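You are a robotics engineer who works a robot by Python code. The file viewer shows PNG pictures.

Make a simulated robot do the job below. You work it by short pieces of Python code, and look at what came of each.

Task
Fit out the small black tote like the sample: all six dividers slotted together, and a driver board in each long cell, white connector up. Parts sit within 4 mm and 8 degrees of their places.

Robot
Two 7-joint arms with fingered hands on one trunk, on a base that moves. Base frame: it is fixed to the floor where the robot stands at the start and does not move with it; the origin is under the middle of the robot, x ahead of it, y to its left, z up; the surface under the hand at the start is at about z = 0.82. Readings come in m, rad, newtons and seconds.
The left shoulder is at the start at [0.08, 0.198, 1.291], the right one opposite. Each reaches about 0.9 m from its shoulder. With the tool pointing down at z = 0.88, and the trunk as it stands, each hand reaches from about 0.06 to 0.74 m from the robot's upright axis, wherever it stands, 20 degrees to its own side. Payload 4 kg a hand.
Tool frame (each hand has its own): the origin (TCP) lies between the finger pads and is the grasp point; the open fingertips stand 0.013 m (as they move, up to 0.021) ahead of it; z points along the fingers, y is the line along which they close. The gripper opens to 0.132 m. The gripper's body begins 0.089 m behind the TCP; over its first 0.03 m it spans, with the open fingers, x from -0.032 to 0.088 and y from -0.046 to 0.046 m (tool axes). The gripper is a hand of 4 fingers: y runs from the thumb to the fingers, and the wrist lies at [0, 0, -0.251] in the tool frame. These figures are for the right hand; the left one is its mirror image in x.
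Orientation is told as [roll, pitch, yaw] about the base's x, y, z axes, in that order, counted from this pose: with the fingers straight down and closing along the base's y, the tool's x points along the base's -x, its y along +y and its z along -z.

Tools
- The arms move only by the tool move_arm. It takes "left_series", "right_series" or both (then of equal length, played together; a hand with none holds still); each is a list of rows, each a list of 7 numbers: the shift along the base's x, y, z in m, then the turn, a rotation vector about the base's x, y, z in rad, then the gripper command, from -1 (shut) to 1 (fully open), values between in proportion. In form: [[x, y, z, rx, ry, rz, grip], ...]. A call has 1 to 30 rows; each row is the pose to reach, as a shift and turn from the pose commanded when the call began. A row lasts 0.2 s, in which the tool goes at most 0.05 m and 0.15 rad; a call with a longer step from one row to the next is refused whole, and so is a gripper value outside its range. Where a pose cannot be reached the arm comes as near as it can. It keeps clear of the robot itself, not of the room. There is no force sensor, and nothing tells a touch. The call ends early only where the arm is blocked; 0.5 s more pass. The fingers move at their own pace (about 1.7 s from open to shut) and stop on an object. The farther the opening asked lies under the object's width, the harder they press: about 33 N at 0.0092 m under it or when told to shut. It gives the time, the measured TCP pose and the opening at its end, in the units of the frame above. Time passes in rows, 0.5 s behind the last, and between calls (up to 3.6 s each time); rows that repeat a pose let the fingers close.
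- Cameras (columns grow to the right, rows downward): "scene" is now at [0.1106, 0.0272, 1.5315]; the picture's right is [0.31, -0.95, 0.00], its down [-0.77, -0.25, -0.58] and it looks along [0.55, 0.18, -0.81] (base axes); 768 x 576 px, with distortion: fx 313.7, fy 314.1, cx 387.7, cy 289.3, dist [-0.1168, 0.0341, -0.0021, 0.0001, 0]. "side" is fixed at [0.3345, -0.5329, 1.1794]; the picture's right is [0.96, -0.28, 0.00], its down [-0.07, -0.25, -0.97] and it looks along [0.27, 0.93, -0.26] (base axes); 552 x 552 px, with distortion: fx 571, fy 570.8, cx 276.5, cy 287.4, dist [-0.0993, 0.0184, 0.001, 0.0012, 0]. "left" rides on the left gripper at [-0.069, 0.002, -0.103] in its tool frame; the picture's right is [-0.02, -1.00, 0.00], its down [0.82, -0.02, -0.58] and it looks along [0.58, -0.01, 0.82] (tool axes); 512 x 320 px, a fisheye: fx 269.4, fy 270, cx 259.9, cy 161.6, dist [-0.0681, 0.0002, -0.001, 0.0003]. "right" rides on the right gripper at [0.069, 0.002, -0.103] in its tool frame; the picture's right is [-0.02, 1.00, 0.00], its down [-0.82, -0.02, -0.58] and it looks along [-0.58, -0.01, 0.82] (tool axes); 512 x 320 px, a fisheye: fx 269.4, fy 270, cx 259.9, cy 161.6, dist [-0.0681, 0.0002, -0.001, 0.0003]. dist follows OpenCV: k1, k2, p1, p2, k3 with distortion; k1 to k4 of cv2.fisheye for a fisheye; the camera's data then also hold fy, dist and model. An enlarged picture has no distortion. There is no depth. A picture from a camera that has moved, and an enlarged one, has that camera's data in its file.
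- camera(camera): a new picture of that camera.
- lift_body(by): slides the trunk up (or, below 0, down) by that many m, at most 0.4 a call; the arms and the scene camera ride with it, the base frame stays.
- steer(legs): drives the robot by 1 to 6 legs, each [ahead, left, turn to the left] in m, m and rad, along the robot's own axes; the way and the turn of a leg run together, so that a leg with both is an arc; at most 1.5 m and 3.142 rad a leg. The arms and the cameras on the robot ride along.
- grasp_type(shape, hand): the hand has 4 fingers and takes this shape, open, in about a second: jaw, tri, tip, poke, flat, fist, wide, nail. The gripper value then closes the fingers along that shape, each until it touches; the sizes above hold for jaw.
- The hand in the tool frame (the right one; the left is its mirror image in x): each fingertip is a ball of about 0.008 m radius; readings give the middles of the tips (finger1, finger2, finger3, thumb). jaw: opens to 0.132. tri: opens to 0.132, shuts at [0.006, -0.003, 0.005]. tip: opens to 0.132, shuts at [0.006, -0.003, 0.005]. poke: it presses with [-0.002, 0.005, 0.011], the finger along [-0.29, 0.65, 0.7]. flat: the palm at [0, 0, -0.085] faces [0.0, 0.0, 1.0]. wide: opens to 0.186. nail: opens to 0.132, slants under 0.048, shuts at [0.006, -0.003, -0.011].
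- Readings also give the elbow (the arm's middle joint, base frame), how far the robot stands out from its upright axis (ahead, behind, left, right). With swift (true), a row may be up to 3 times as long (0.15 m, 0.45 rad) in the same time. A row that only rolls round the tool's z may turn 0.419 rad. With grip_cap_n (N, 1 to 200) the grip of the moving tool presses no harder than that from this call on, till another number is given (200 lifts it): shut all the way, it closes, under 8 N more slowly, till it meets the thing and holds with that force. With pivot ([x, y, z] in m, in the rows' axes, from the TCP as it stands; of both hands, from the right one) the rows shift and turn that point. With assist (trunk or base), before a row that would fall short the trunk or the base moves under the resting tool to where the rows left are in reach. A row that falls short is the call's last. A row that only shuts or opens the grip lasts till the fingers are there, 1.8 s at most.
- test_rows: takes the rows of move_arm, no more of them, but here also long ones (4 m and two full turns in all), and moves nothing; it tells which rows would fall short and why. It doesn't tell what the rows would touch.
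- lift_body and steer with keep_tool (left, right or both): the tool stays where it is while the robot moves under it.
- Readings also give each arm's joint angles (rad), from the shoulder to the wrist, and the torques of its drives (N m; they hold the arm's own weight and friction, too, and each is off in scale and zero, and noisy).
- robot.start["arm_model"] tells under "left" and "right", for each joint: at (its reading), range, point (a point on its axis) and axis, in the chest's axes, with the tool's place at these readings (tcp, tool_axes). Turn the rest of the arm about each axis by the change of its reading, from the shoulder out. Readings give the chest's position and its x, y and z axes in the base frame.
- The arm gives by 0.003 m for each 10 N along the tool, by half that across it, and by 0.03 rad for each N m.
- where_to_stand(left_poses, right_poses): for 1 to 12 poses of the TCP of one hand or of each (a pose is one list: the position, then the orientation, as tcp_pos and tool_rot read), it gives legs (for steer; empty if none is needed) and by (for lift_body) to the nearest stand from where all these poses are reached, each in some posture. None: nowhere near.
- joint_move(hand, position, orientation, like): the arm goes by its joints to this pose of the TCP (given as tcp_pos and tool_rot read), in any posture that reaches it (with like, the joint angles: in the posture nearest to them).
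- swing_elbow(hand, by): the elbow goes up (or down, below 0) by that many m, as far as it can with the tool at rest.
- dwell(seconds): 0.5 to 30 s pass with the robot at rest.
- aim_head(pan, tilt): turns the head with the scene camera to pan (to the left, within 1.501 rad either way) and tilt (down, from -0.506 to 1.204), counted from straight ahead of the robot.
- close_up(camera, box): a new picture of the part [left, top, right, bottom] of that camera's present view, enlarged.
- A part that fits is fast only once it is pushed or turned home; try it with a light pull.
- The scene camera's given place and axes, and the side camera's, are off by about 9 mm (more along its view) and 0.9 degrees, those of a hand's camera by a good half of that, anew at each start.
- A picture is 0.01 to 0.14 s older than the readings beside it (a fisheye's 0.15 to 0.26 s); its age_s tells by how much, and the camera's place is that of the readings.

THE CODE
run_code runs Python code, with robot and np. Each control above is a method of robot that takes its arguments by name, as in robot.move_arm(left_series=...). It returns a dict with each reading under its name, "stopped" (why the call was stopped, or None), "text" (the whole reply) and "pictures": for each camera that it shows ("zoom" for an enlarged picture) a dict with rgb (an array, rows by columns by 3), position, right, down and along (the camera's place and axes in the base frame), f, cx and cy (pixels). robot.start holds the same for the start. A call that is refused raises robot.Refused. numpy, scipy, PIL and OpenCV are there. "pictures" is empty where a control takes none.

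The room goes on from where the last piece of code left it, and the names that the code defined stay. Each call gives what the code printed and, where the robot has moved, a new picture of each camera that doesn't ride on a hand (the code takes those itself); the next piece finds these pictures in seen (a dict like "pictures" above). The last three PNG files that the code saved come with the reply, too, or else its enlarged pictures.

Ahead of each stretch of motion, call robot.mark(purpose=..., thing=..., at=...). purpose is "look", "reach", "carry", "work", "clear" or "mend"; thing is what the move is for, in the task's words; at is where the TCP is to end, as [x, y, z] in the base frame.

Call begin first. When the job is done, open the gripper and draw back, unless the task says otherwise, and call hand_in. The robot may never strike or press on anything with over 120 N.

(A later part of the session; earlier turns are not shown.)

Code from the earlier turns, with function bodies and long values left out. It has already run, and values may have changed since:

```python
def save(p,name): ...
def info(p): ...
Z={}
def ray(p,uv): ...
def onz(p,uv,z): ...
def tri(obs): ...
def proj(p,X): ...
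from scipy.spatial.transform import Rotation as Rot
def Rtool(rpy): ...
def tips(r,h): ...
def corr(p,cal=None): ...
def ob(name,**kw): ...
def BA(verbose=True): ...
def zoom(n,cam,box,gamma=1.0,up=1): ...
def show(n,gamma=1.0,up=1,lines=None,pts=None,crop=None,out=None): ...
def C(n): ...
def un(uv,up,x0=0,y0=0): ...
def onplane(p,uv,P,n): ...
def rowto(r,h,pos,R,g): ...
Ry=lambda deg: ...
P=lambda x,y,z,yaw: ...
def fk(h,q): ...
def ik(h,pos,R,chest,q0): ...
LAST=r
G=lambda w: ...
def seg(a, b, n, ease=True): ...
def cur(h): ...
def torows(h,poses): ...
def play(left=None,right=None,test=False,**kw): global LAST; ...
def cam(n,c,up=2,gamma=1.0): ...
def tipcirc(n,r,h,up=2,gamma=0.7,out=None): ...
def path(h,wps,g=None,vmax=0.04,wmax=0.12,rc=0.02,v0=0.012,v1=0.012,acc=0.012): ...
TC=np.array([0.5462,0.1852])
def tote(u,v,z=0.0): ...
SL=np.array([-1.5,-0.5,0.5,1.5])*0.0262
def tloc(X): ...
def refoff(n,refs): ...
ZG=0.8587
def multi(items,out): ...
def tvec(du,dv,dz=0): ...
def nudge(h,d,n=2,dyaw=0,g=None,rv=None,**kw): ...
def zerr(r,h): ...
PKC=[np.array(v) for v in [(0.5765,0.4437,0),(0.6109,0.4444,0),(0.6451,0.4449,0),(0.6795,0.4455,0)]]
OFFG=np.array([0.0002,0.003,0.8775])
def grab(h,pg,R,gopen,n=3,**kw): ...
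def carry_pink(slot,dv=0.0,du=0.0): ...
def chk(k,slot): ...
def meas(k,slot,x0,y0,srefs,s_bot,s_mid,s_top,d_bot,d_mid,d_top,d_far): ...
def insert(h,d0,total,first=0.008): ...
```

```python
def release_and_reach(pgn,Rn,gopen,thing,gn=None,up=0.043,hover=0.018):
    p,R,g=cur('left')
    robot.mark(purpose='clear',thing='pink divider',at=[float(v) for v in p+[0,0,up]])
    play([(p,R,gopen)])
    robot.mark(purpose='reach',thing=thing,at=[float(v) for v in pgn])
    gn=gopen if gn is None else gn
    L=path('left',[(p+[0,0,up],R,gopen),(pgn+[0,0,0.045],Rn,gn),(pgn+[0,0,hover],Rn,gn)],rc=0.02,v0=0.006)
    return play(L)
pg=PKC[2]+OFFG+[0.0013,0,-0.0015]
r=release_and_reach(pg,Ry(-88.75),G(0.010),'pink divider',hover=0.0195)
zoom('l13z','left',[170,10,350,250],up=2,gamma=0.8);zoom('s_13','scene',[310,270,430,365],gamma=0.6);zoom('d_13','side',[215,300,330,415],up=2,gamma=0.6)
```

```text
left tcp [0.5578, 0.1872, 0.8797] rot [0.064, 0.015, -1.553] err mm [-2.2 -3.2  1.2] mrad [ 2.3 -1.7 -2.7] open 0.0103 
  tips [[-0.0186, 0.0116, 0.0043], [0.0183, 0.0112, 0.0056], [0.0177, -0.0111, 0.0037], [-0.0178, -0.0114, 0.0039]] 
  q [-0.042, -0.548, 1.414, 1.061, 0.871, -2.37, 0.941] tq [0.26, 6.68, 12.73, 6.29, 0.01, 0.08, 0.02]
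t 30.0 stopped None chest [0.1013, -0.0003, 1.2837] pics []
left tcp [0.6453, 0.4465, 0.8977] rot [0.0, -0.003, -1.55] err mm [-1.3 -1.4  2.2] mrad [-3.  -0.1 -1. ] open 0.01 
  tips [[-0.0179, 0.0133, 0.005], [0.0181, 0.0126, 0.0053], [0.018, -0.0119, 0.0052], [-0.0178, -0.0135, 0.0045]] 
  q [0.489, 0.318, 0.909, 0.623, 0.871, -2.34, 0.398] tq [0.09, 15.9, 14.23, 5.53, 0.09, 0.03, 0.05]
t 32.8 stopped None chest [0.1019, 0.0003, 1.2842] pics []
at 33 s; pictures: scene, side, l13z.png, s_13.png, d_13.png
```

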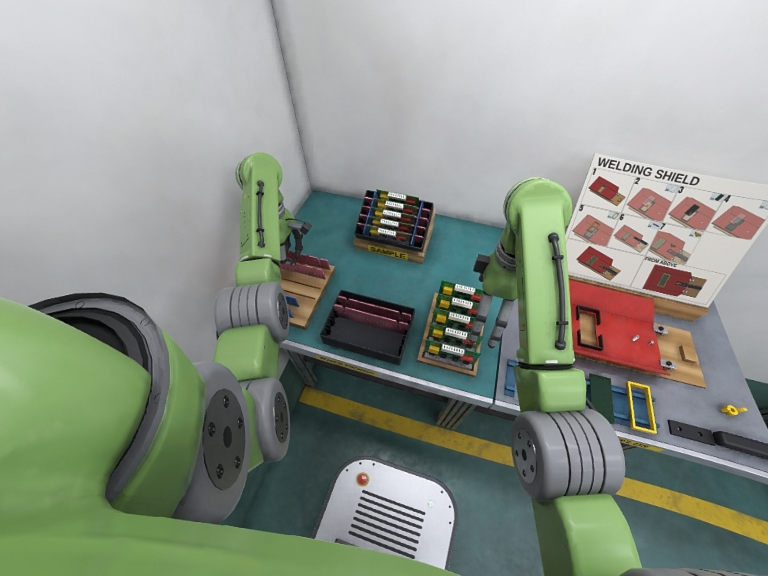

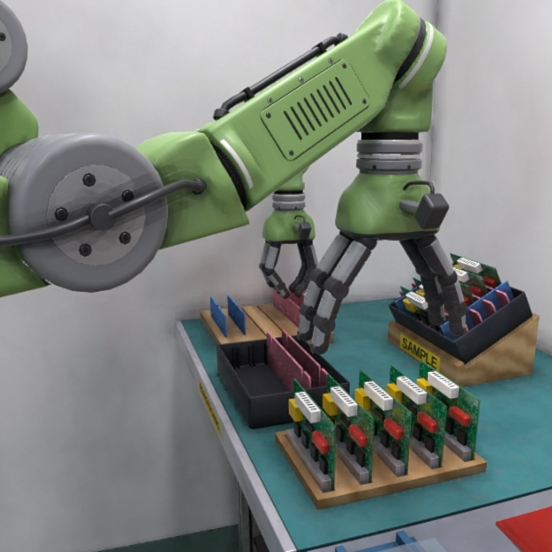

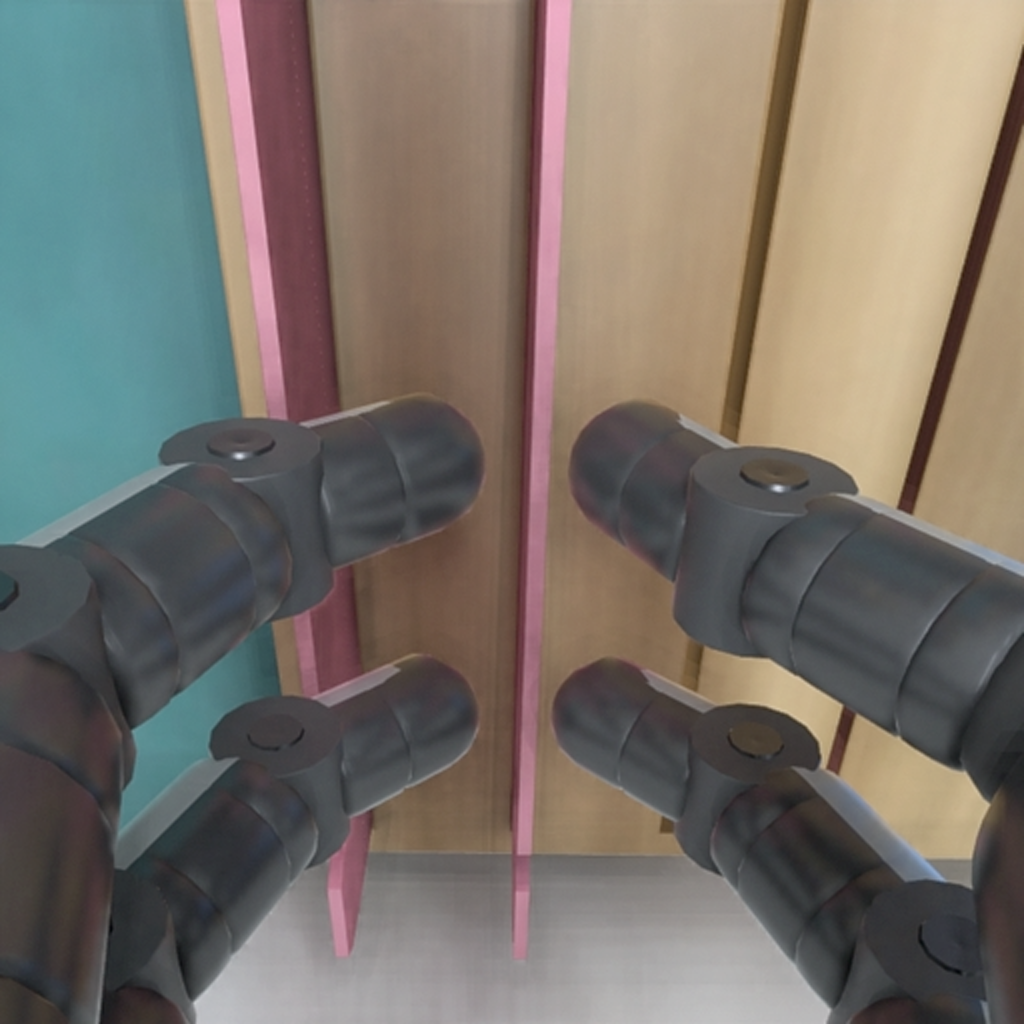

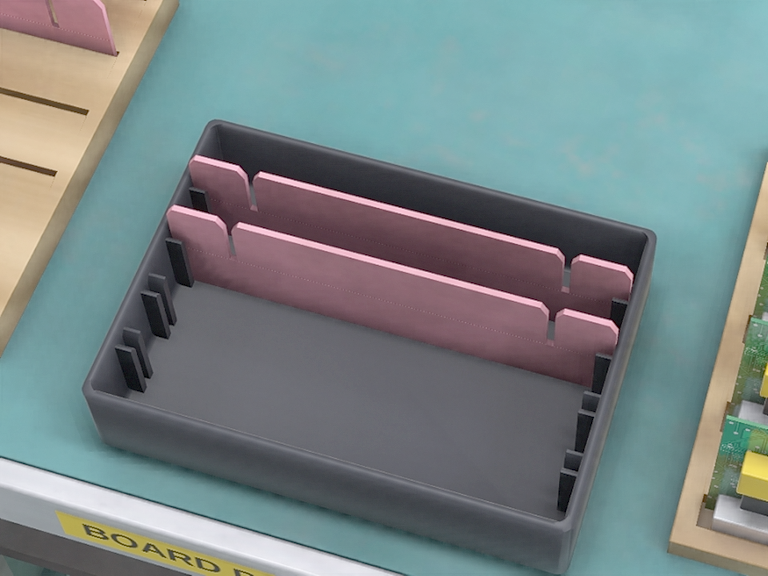

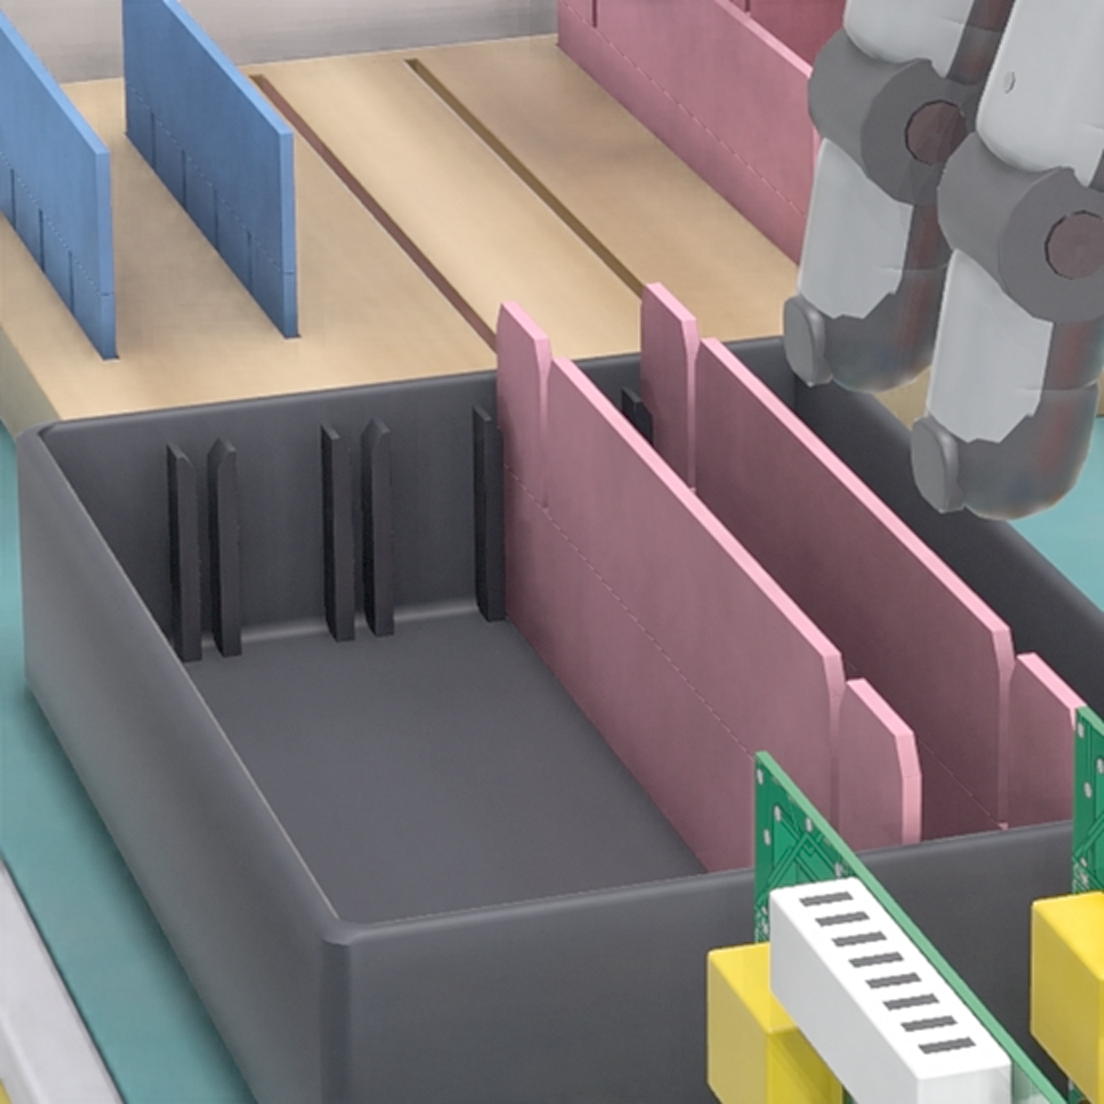

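```python
def centre_px(name,kind='pink',rows=(120,170)):
    # column of the bright top edge in a left-camera enlargement
    im=Z[name]['rgb'].astype(float);out=[]
    for v in rows:
        seg_=im[v-3:v+4,225:300].mean(0)
        s=(seg_[:,0]+seg_[:,2]-2*seg_[:,1])+0.3*(seg_[:,0]) if kind=='pink' else seg_[:,2]*1.5-seg_[:,0]
        th=(s.max()+np.median(s))/2+0.15*(s.max()-np.median(s));m=s>th;out.append(225+np.where(m)[0].mean())
    return np.array(out)
for n in ['l1z','l2z','l7z','l8z','l13z']: print(n,centre_px(n))
REFPX=centre_px('l2z').mean()
def grab_centred(pg,R,gopen,name,kind='pink',axis=np.array([1.,0,0]),n=3):
    r=play(seg(cur('left'),(pg,R,gopen),n))
    zoom(name,'left',[170,10,350,250],up=2,gamma=0.8)
    off=-(centre_px(name,kind).mean()-REFPX)/4.3*0.001;print('offset mm',off*1000)
    if abs(off)>0.004: print('check!');return None
    L=[]
    if abs(off)>0.0007: pg=pg+axis*off;L=[(pg,R,gopen)]
    return play(L+[(pg,R,-1)])
pg=cur('left')[0]+[-0.0013,0,-0.0195]
r=grab_centred(pg,Ry(-88.8),G(0.010),'l14z')
zoom('l15z','left',[170,10,350,250],up=2,gamma=0.8);print(centre_px('l15z'))
```

```text
l1z [263.5 262. ]
l2z [263.5 262. ]
l7z [256.5 255.5]
l8z [265.5 264. ]
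l13z [274. 272.]
left tcp [0.6432, 0.4471, 0.8782] rot [0.0, -0.001, -1.55] err mm [-2.1 -0.8  2.2] mrad [-1.  -0.  -0.1] open 0.01 
  tips [[-0.0179, 0.0133, 0.005], [0.0181, 0.0126, 0.0053], [0.018, -0.0119, 0.0052], [-0.0178, -0.0135, 0.0045]] 
  q [0.492, 0.309, 0.85, 0.665, 0.84, -2.297, 0.367] tq [-0.2, 14.23, 12.89, 6.43, 0.05, 0.11, -0.03]
t 33.9 stopped None chest [0.1023, 0.0018, 1.2833] pics []
offset mm -0.6395348837209303
left tcp [0.6431, 0.4469, 0.879] rot [0.0, -0.001, -1.55] err mm [-2.2 -1.   3. ] mrad [-1.  -0.  -0.1] open 0.0 
  tips [[-0.0178, 0.007, 0.0045], [0.0184, 0.0069, 0.0037], [0.0178, -0.0053, 0.0037], [-0.0174, -0.0053, 0.004]] 
  q [0.49, 0.309, 0.85, 0.665, 0.84, -2.297, 0.368] tq [-0.15, 14.99, 14.36, 5.93, 0.18, 0.16, 0.07]
t 35.5 stopped None chest [0.1022, 0.0018, 1.2833] pics []
[262.5 261.5]
at 36 s; pictures: scene, side, l14z.png, l15z.png
```

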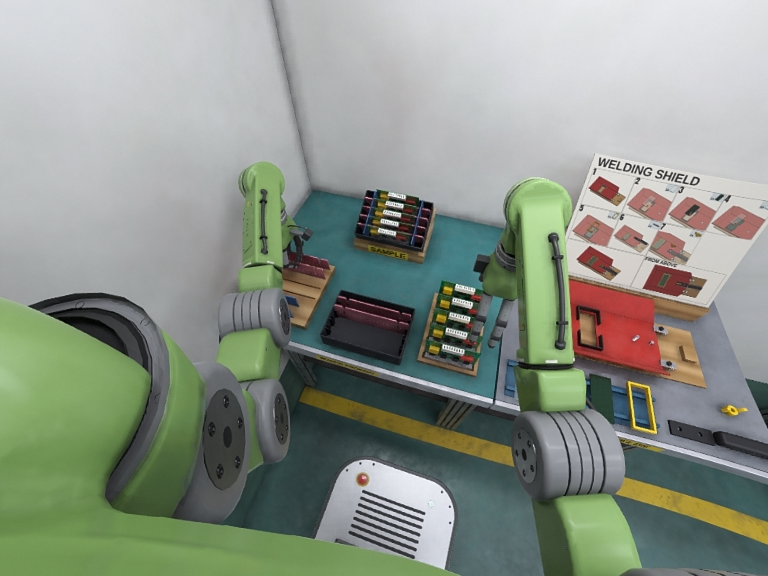

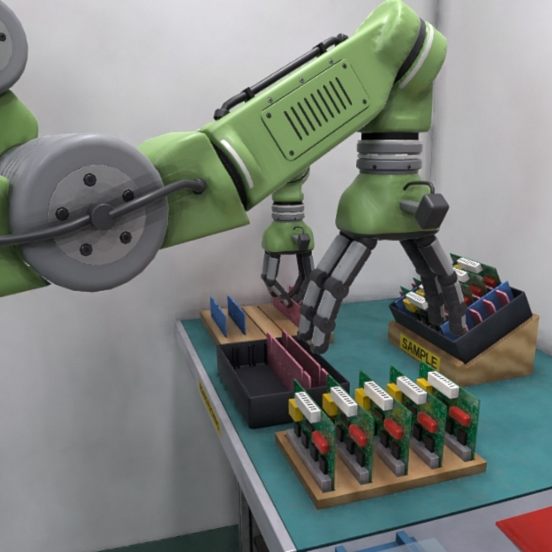

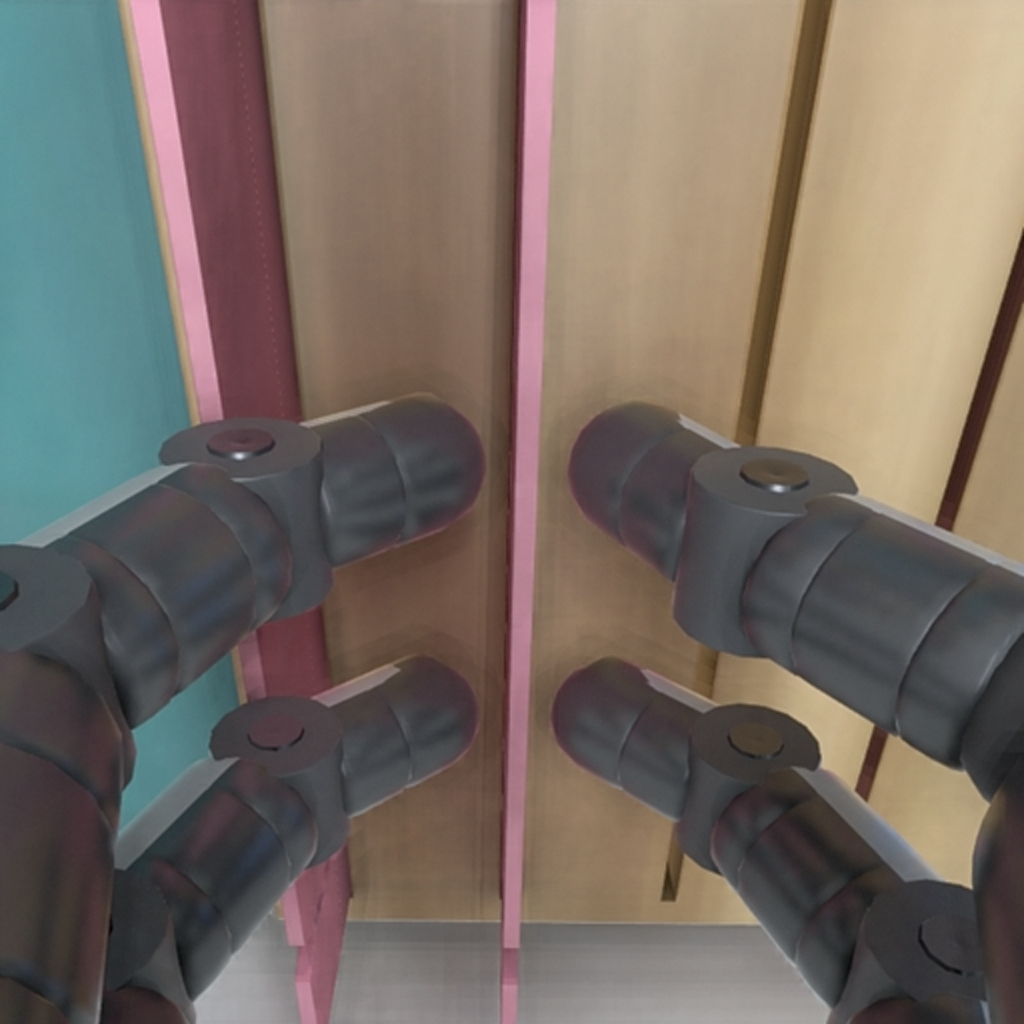

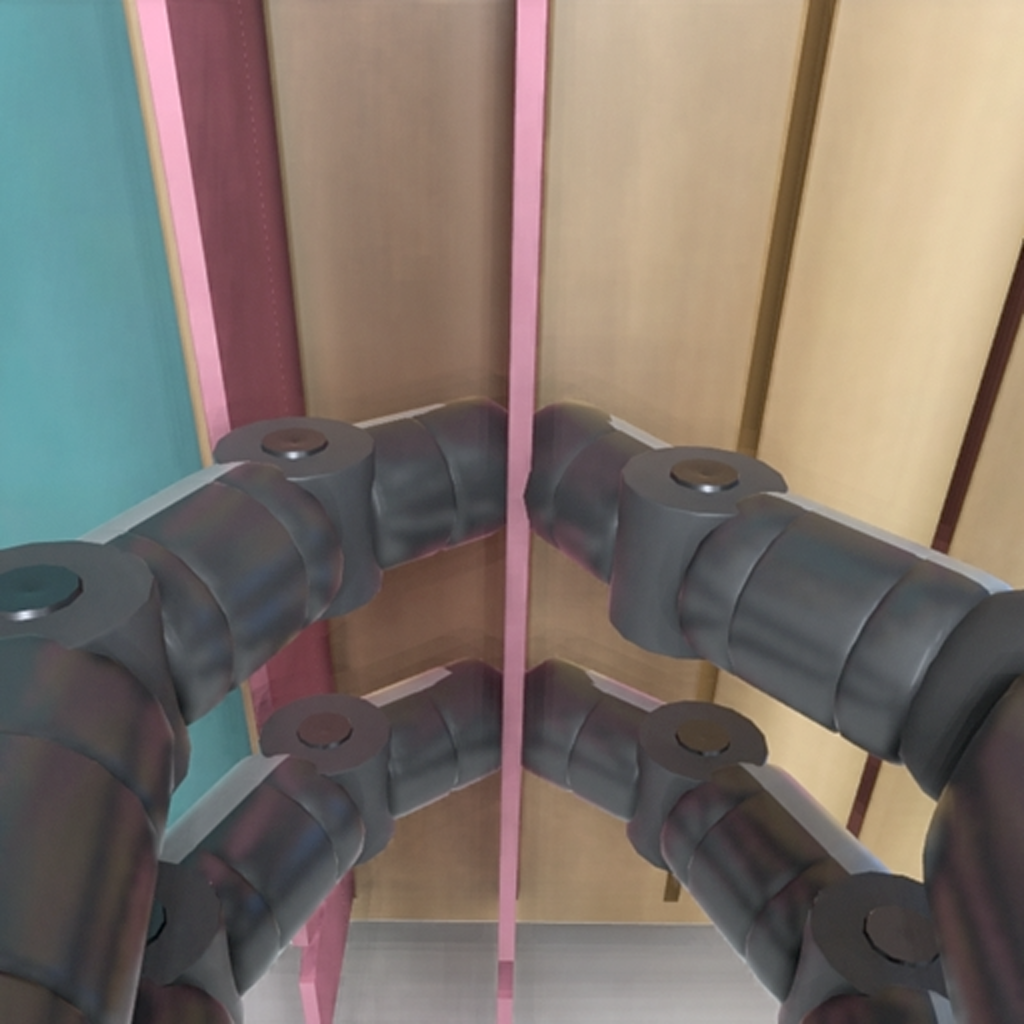

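```python
r=carry_pink(1,dv=-0.0007);chk(16,1)
```

```text
[[0.645, 0.448, 0.887], [0.645, 0.448, 0.91], [0.642, 0.441, 0.941], [0.628, 0.407, 0.944], [0.612, 0.371, 0.944], [0.597, 0.336, 0.945], [0.582, 0.301, 0.945], [0.567, 0.265, 0.945], [0.552, 0.231, 0.945], [0.539, 0.201, 0.945], [0.535, 0.19, 0.93], [0.535, 0.19, 0.92]]
left tcp [0.5327, 0.1892, 0.9235] rot [-0.002, -0.005, -1.548] err mm [-2.  -0.8  3.5] mrad [-5.   1.9  2.7] open 0.0 
  tips [[-0.0178, 0.007, 0.0045], [0.0184, 0.0069, 0.0037], [0.0178, -0.0053, 0.0037], [-0.0174, -0.0053, 0.004]] 
  q [-0.024, -0.628, 1.592, 1.03, 1.107, -2.644, 1.148] tq [0.67, 6.7, 12.47, 5.84, 0.1, 0.08, 0.06]
t 39.1 stopped None chest [0.1008, 0.0001, 1.2849] pics []
crop 514 304 246
at 39 s; pictures: scene, side, a.png, b.png, c.png
```

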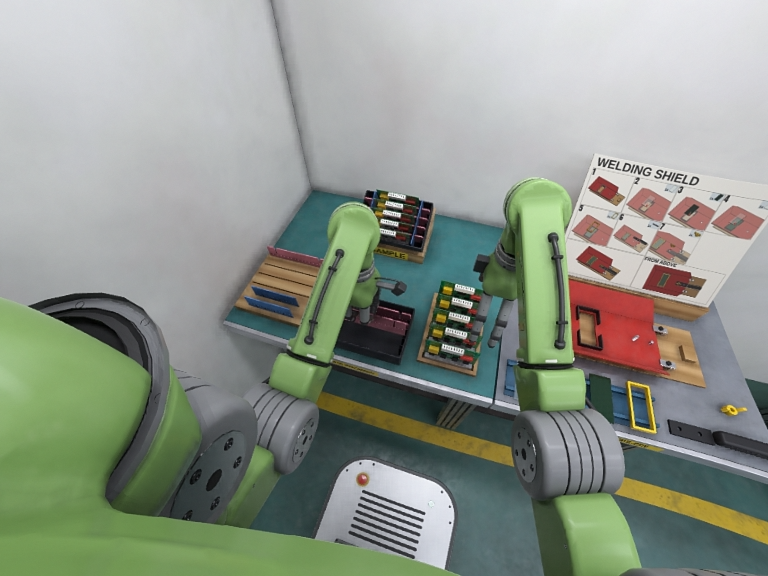

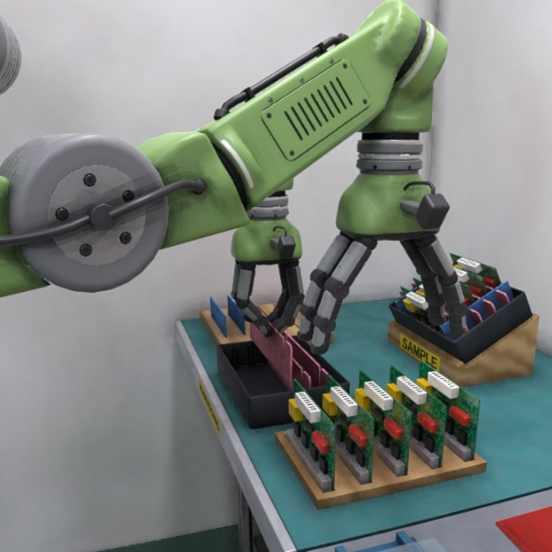

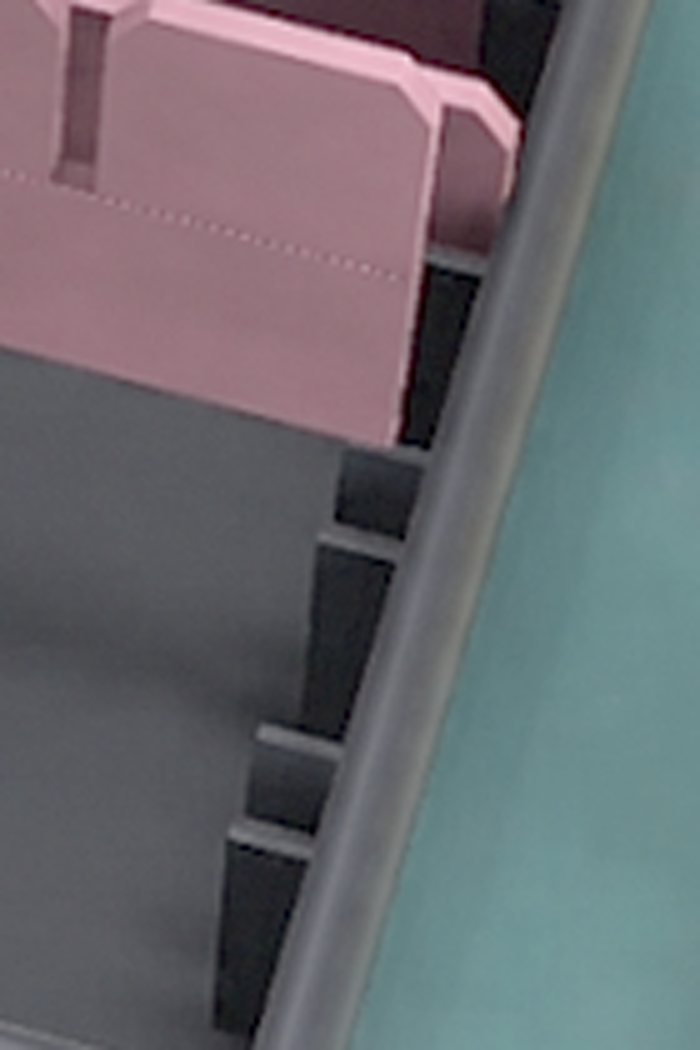

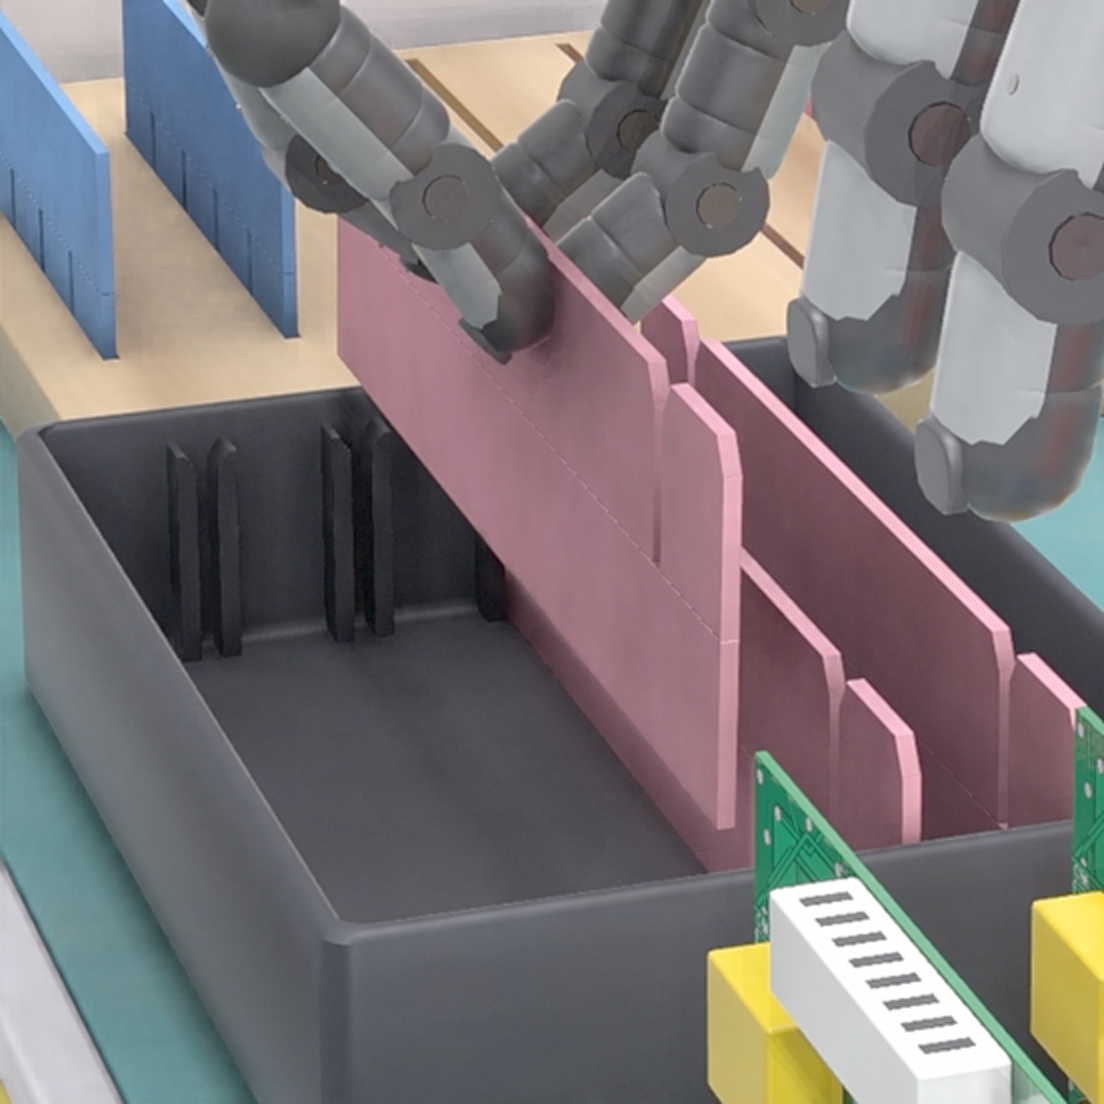

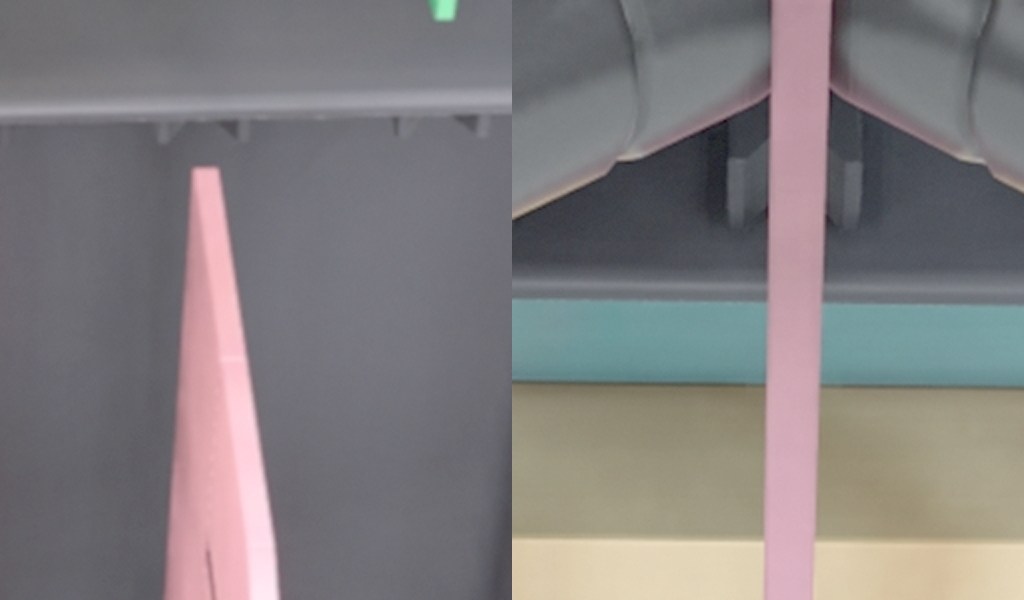

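```python
TC=TC+np.array([0,-0.0004])
od=refoff('d_13',[(tote(SL[0]-.00435,.096,ZG),un((170,444),2)),(tote(SL[0]+.00435,.096,ZG),un((222,437),2)),(tote(SL[1]-.00435,.096,ZG),un((324,424),2)),(tote(SL[1]+.00435,.096,ZG),un((377,418),2))])
meas(16,1,514,304,[(1,-1,(319,535)),(0,1,(258,731)),(0,-1,(229,827))],(392,448),(412,280),(397,86),(717,828),(721,643),(720,436),(338,353))
```

```text
d_13 ref offsets [[-0.3, 0.2], [-0.0, -0.2], [-0.4, -0.7], [0.8, -0.8]]
s_16 ref offsets [[-2.2, 0.1], [-2.4, 0.1], [-2.2, -0.6]]
bot [-0.0136 -0.0935  0.869 ] du 0.82 [0.0001 0.0001]
mid [-0.013  -0.0936  0.8955] du 1.43 [0.0001 0.0001]
top [-0.0124 -0.0909  0.9234] du 2.02 [0.0003 0.0003]
far bottom [-0.0147  0.0969  0.8707] du -0.26
at 39 s; pictures: none, as the robot has not moved
```

```python
r=nudge('left',tvec(-0.0005,-0.0019,-0.0035),n=2,rv=[-0.004,0.008,-0.005]);chk(17,1)
```

```text
left tcp [0.5322, 0.1873, 0.919] rot [-0.013, -0.008, -1.557] err mm [-2.  -0.8  2.5] mrad [-4.2  4.9 -1.3] open 0.0 
  tips [[-0.0178, 0.007, 0.0045], [0.0184, 0.0069, 0.0037], [0.0178, -0.0053, 0.0037], [-0.0174, -0.0053, 0.004]] 
  q [-0.028, -0.62, 1.585, 1.018, 1.108, -2.642, 1.143] tq [0.55, 5.76, 12.59, 5.91, 0.03, 0.05, -0.01]
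t 39.9 stopped None chest [0.1009, 0.0001, 1.2849] pics []
crop 514 304 246
at 40 s; pictures: scene, side, a.png, b.png, c.png
```

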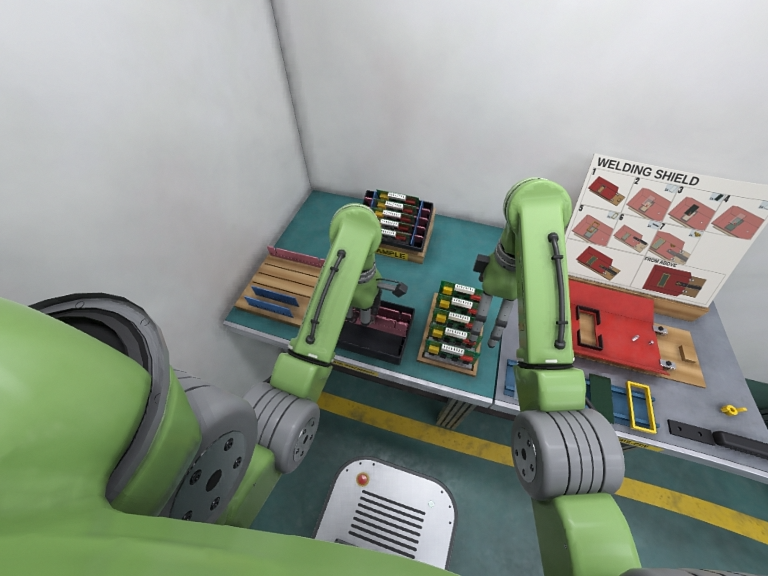

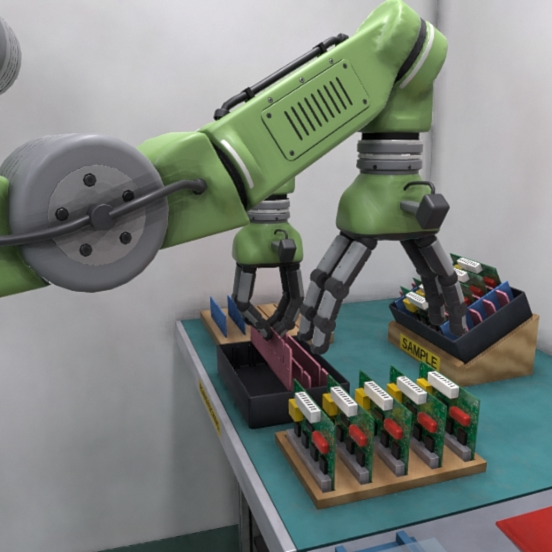

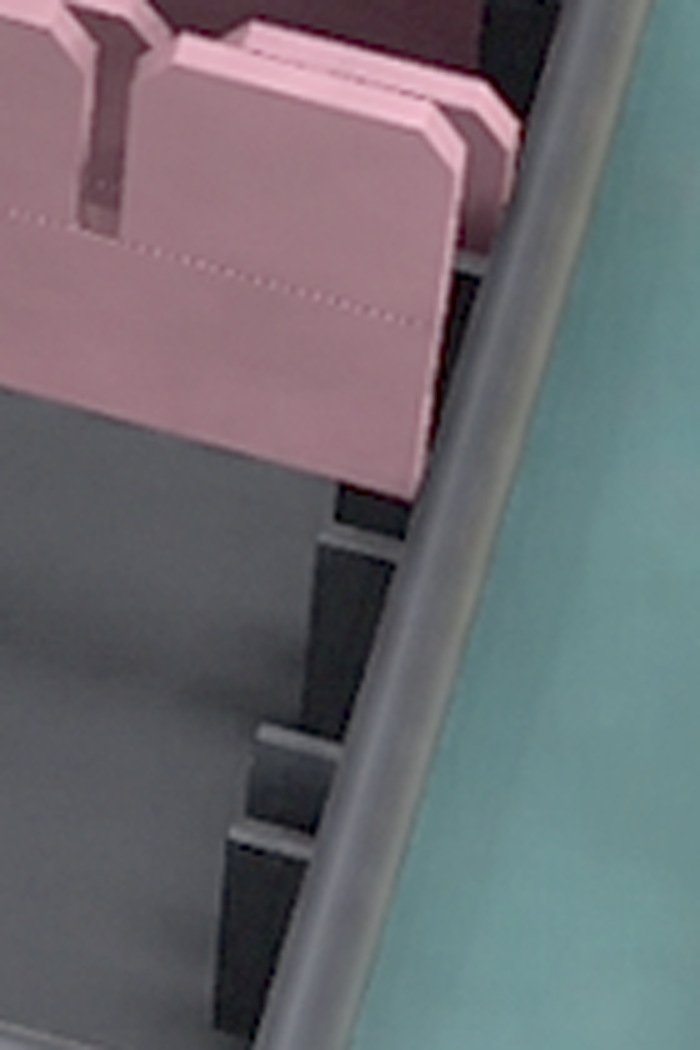

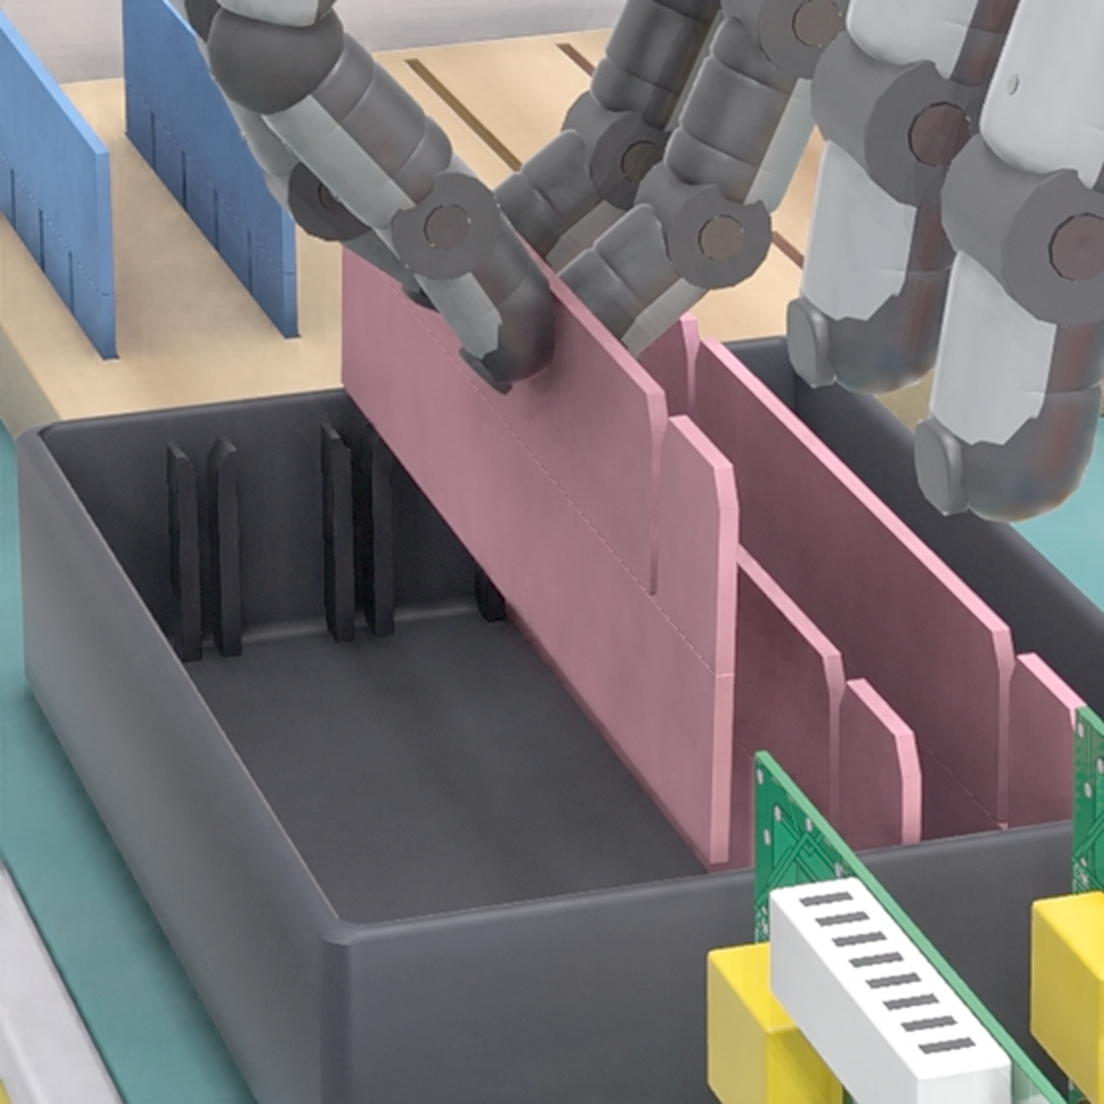

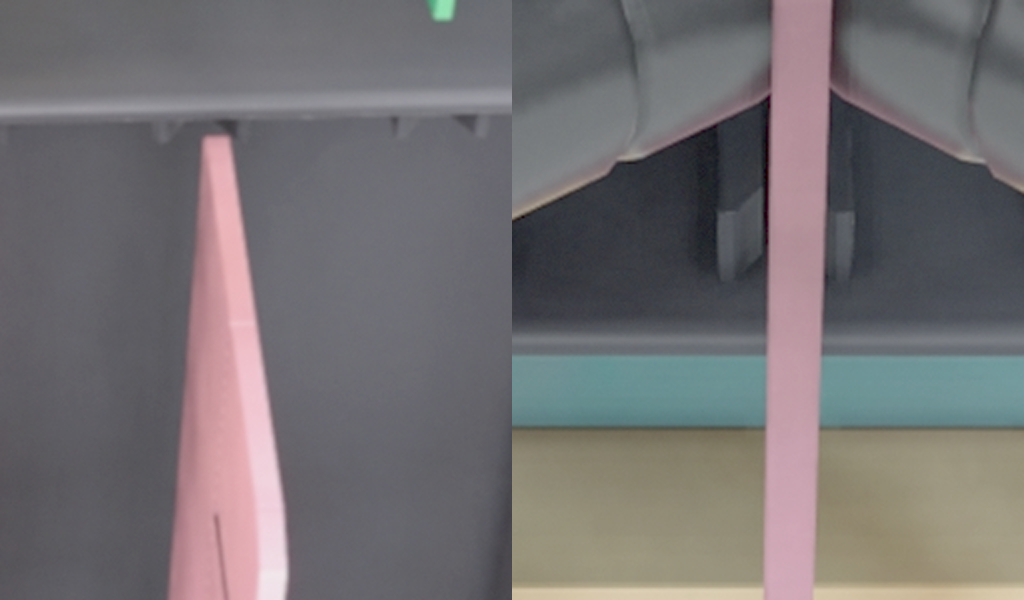

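```python
meas(17,1,514,304,[(1,-1,(319,535)),(0,1,(258,731)),(0,-1,(229,827))],(412,498),(433,327),(421,130),(710,863),(716,677),(715,469),(342,383))
```

```text
s_17 ref offsets [[-2.1, -0.2], [-2.3, -0.2], [-2.1, -0.9]]
bot [-0.0154 -0.0958  0.8652] du -0.96 [0.0001 0.0001]
mid [-0.0145 -0.0958  0.8917] du -0.01 [0. 0.]
top [-0.0137 -0.0931  0.9199] du 0.72 [0.0001 0.0001]
far bottom [-0.0147  0.0946  0.8662] du -0.28
at 40 s; pictures: none, as the robot has not moved
```

```python
def insert(h,d0,total,first=0.008,rv=(0,0,0)):
    e0=zerr(LAST,h);p,R,g=cur(h);p1=p+d0;R=Rot.from_rotvec(rv).as_matrix()@R
    r=play(**{h:[(p1+[0,0,-0.0003],R,g),(p1+[0,0,-first/2],R,g),(p1+[0,0,-first],R,g)]})
    if zerr(r,h)<e0+0.0022: return nudge(h,np.array([0,0,-(total-first)]),n=5)
    print('BLOCKED?');return r
r=insert('left',tvec(-0.0004,0.0005),0.0375,rv=[0,-0.02,0]);chk(18,1)
```

```text
left tcp [0.5322, 0.1869, 0.9135] rot [0.011, -0.022, -1.557] err mm [-1.6 -1.6  5. ] mrad [-17.9   0.7  -1.2] open 0.0 
  tips [[-0.0177, 0.0063, 0.0046], [0.0184, 0.0069, 0.0037], [0.0178, -0.0053, 0.0037], [-0.0174, -0.0053, 0.004]] 
  q [-0.019, -0.616, 1.508, 1.107, 1.11, -2.627, 1.127] tq [0.29, 5.18, 9.7, 4.47, -0.01, -0.14, 0.07]
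t 40.9 stopped None chest [0.1007, 0.0007, 1.2857] pics []
BLOCKED?
crop 514 304 246
at 41 s; pictures: scene, side, a.png, b.png, c.png
```

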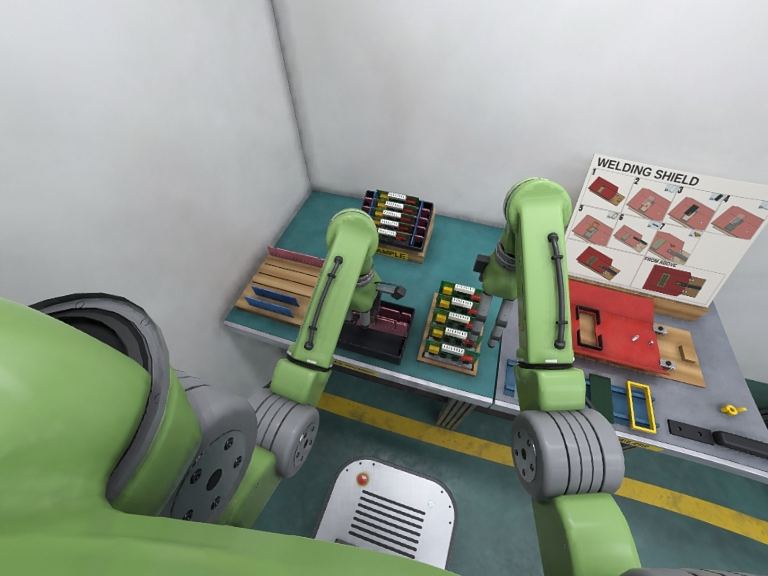

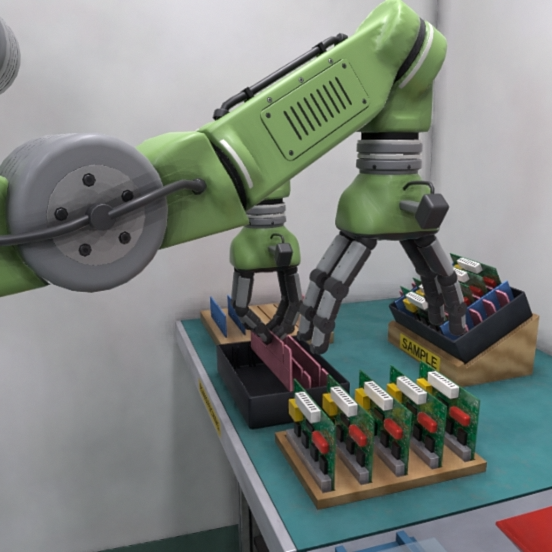

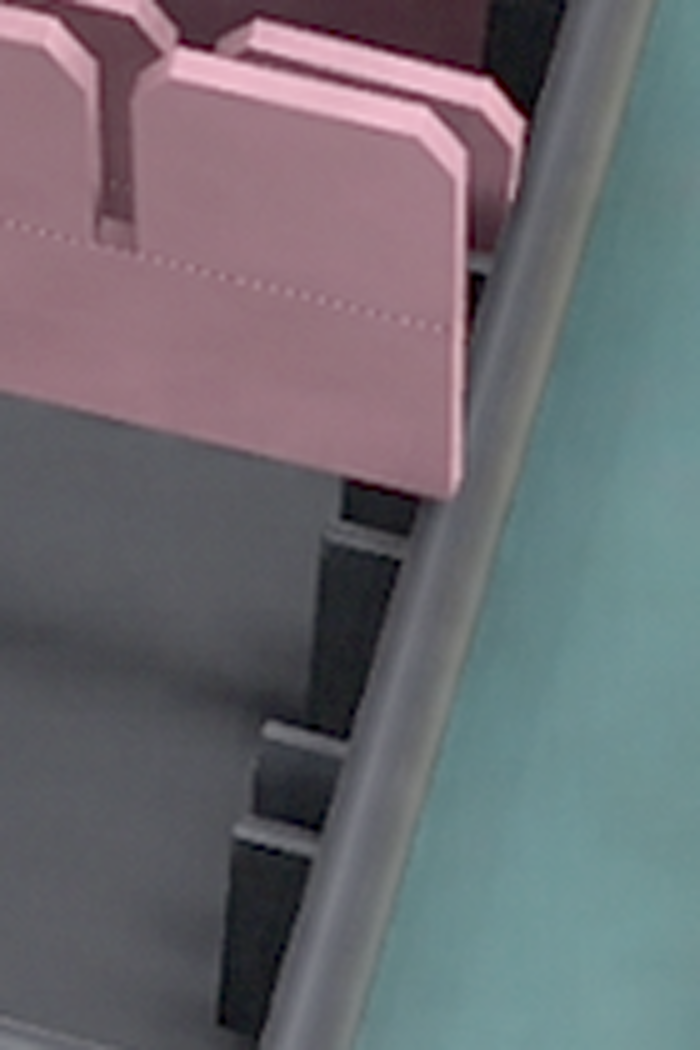

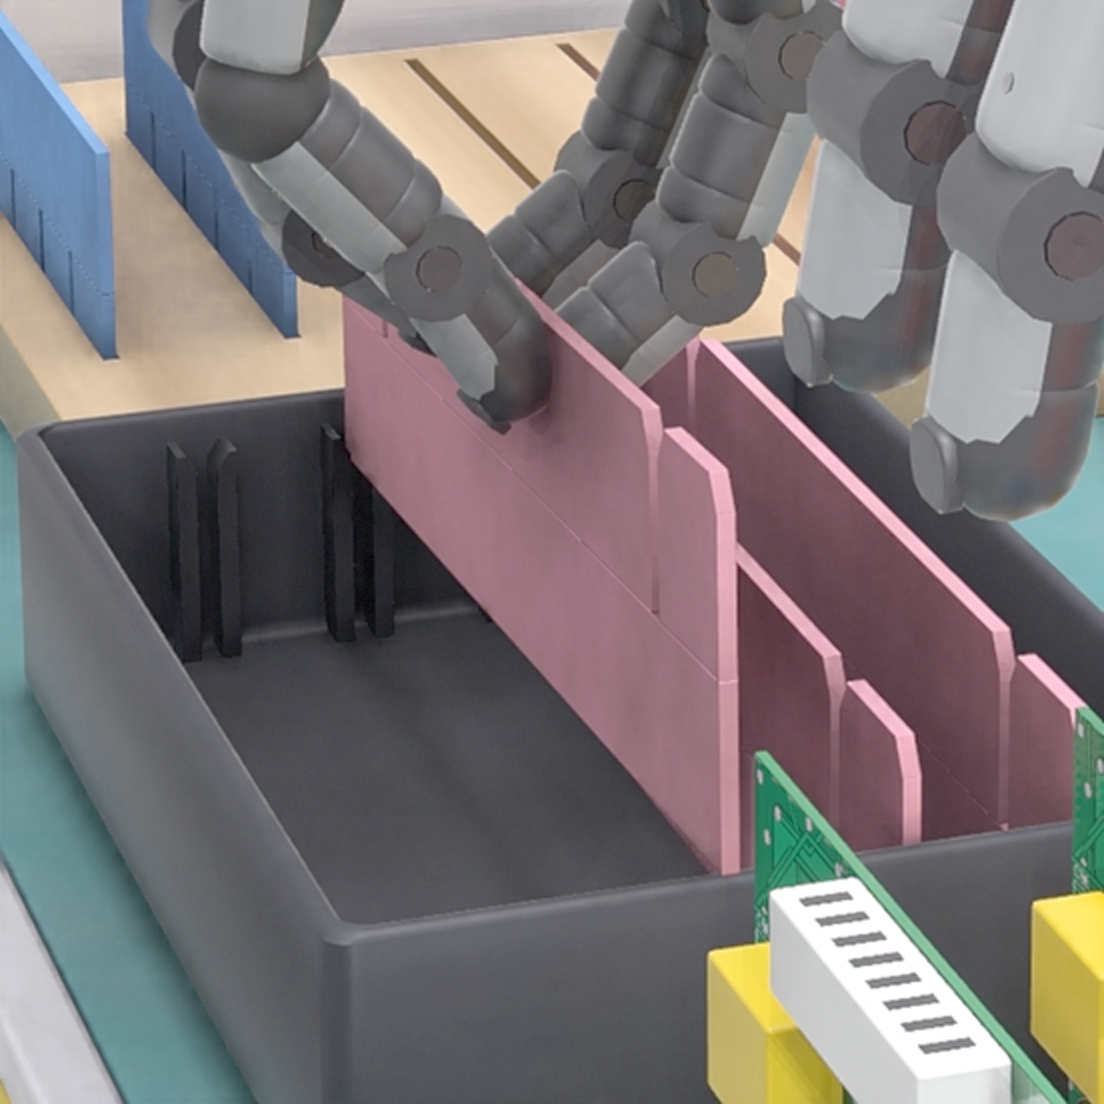

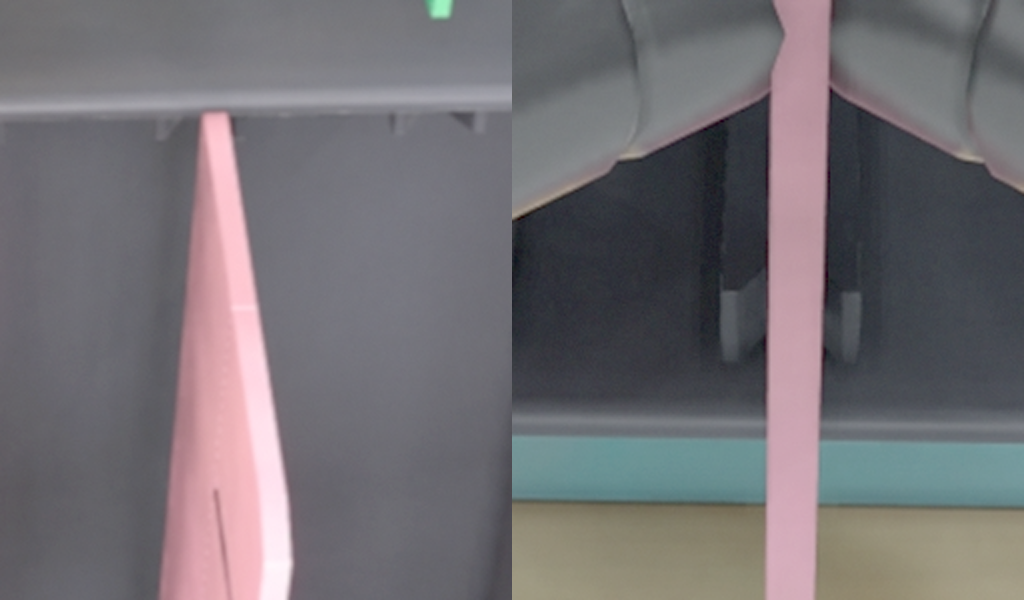

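```python
meas(18,1,514,304,[(1,-1,(325,533)),(0,1,(263,729)),(0,-1,(234,825))],(449,499),(452,331),(416,136),(721,873),(719,683),(710,476),(349,455))
zoom('d_18f','side',[225,320,317,412]);show('d_18f',up=5,gamma=0.5,crop=(100,40,260,200),out='a')
```

```text
s_18 ref offsets [[-1.5, 0.2], [-2.0, 0.2], [-1.7, -0.5]]
bot [-0.0147 -0.0982  0.8647] du -0.23 [0.0001 0.0001]
mid [-0.0144 -0.0969  0.8913] du 0.03 [0. 0.]
top [-0.0141 -0.0925  0.9188] du 0.35 [0. 0.]
far bottom [-0.0144  0.0922  0.8543] du 0.05
at 41 s; pictures: d_18f.png, a.png
```

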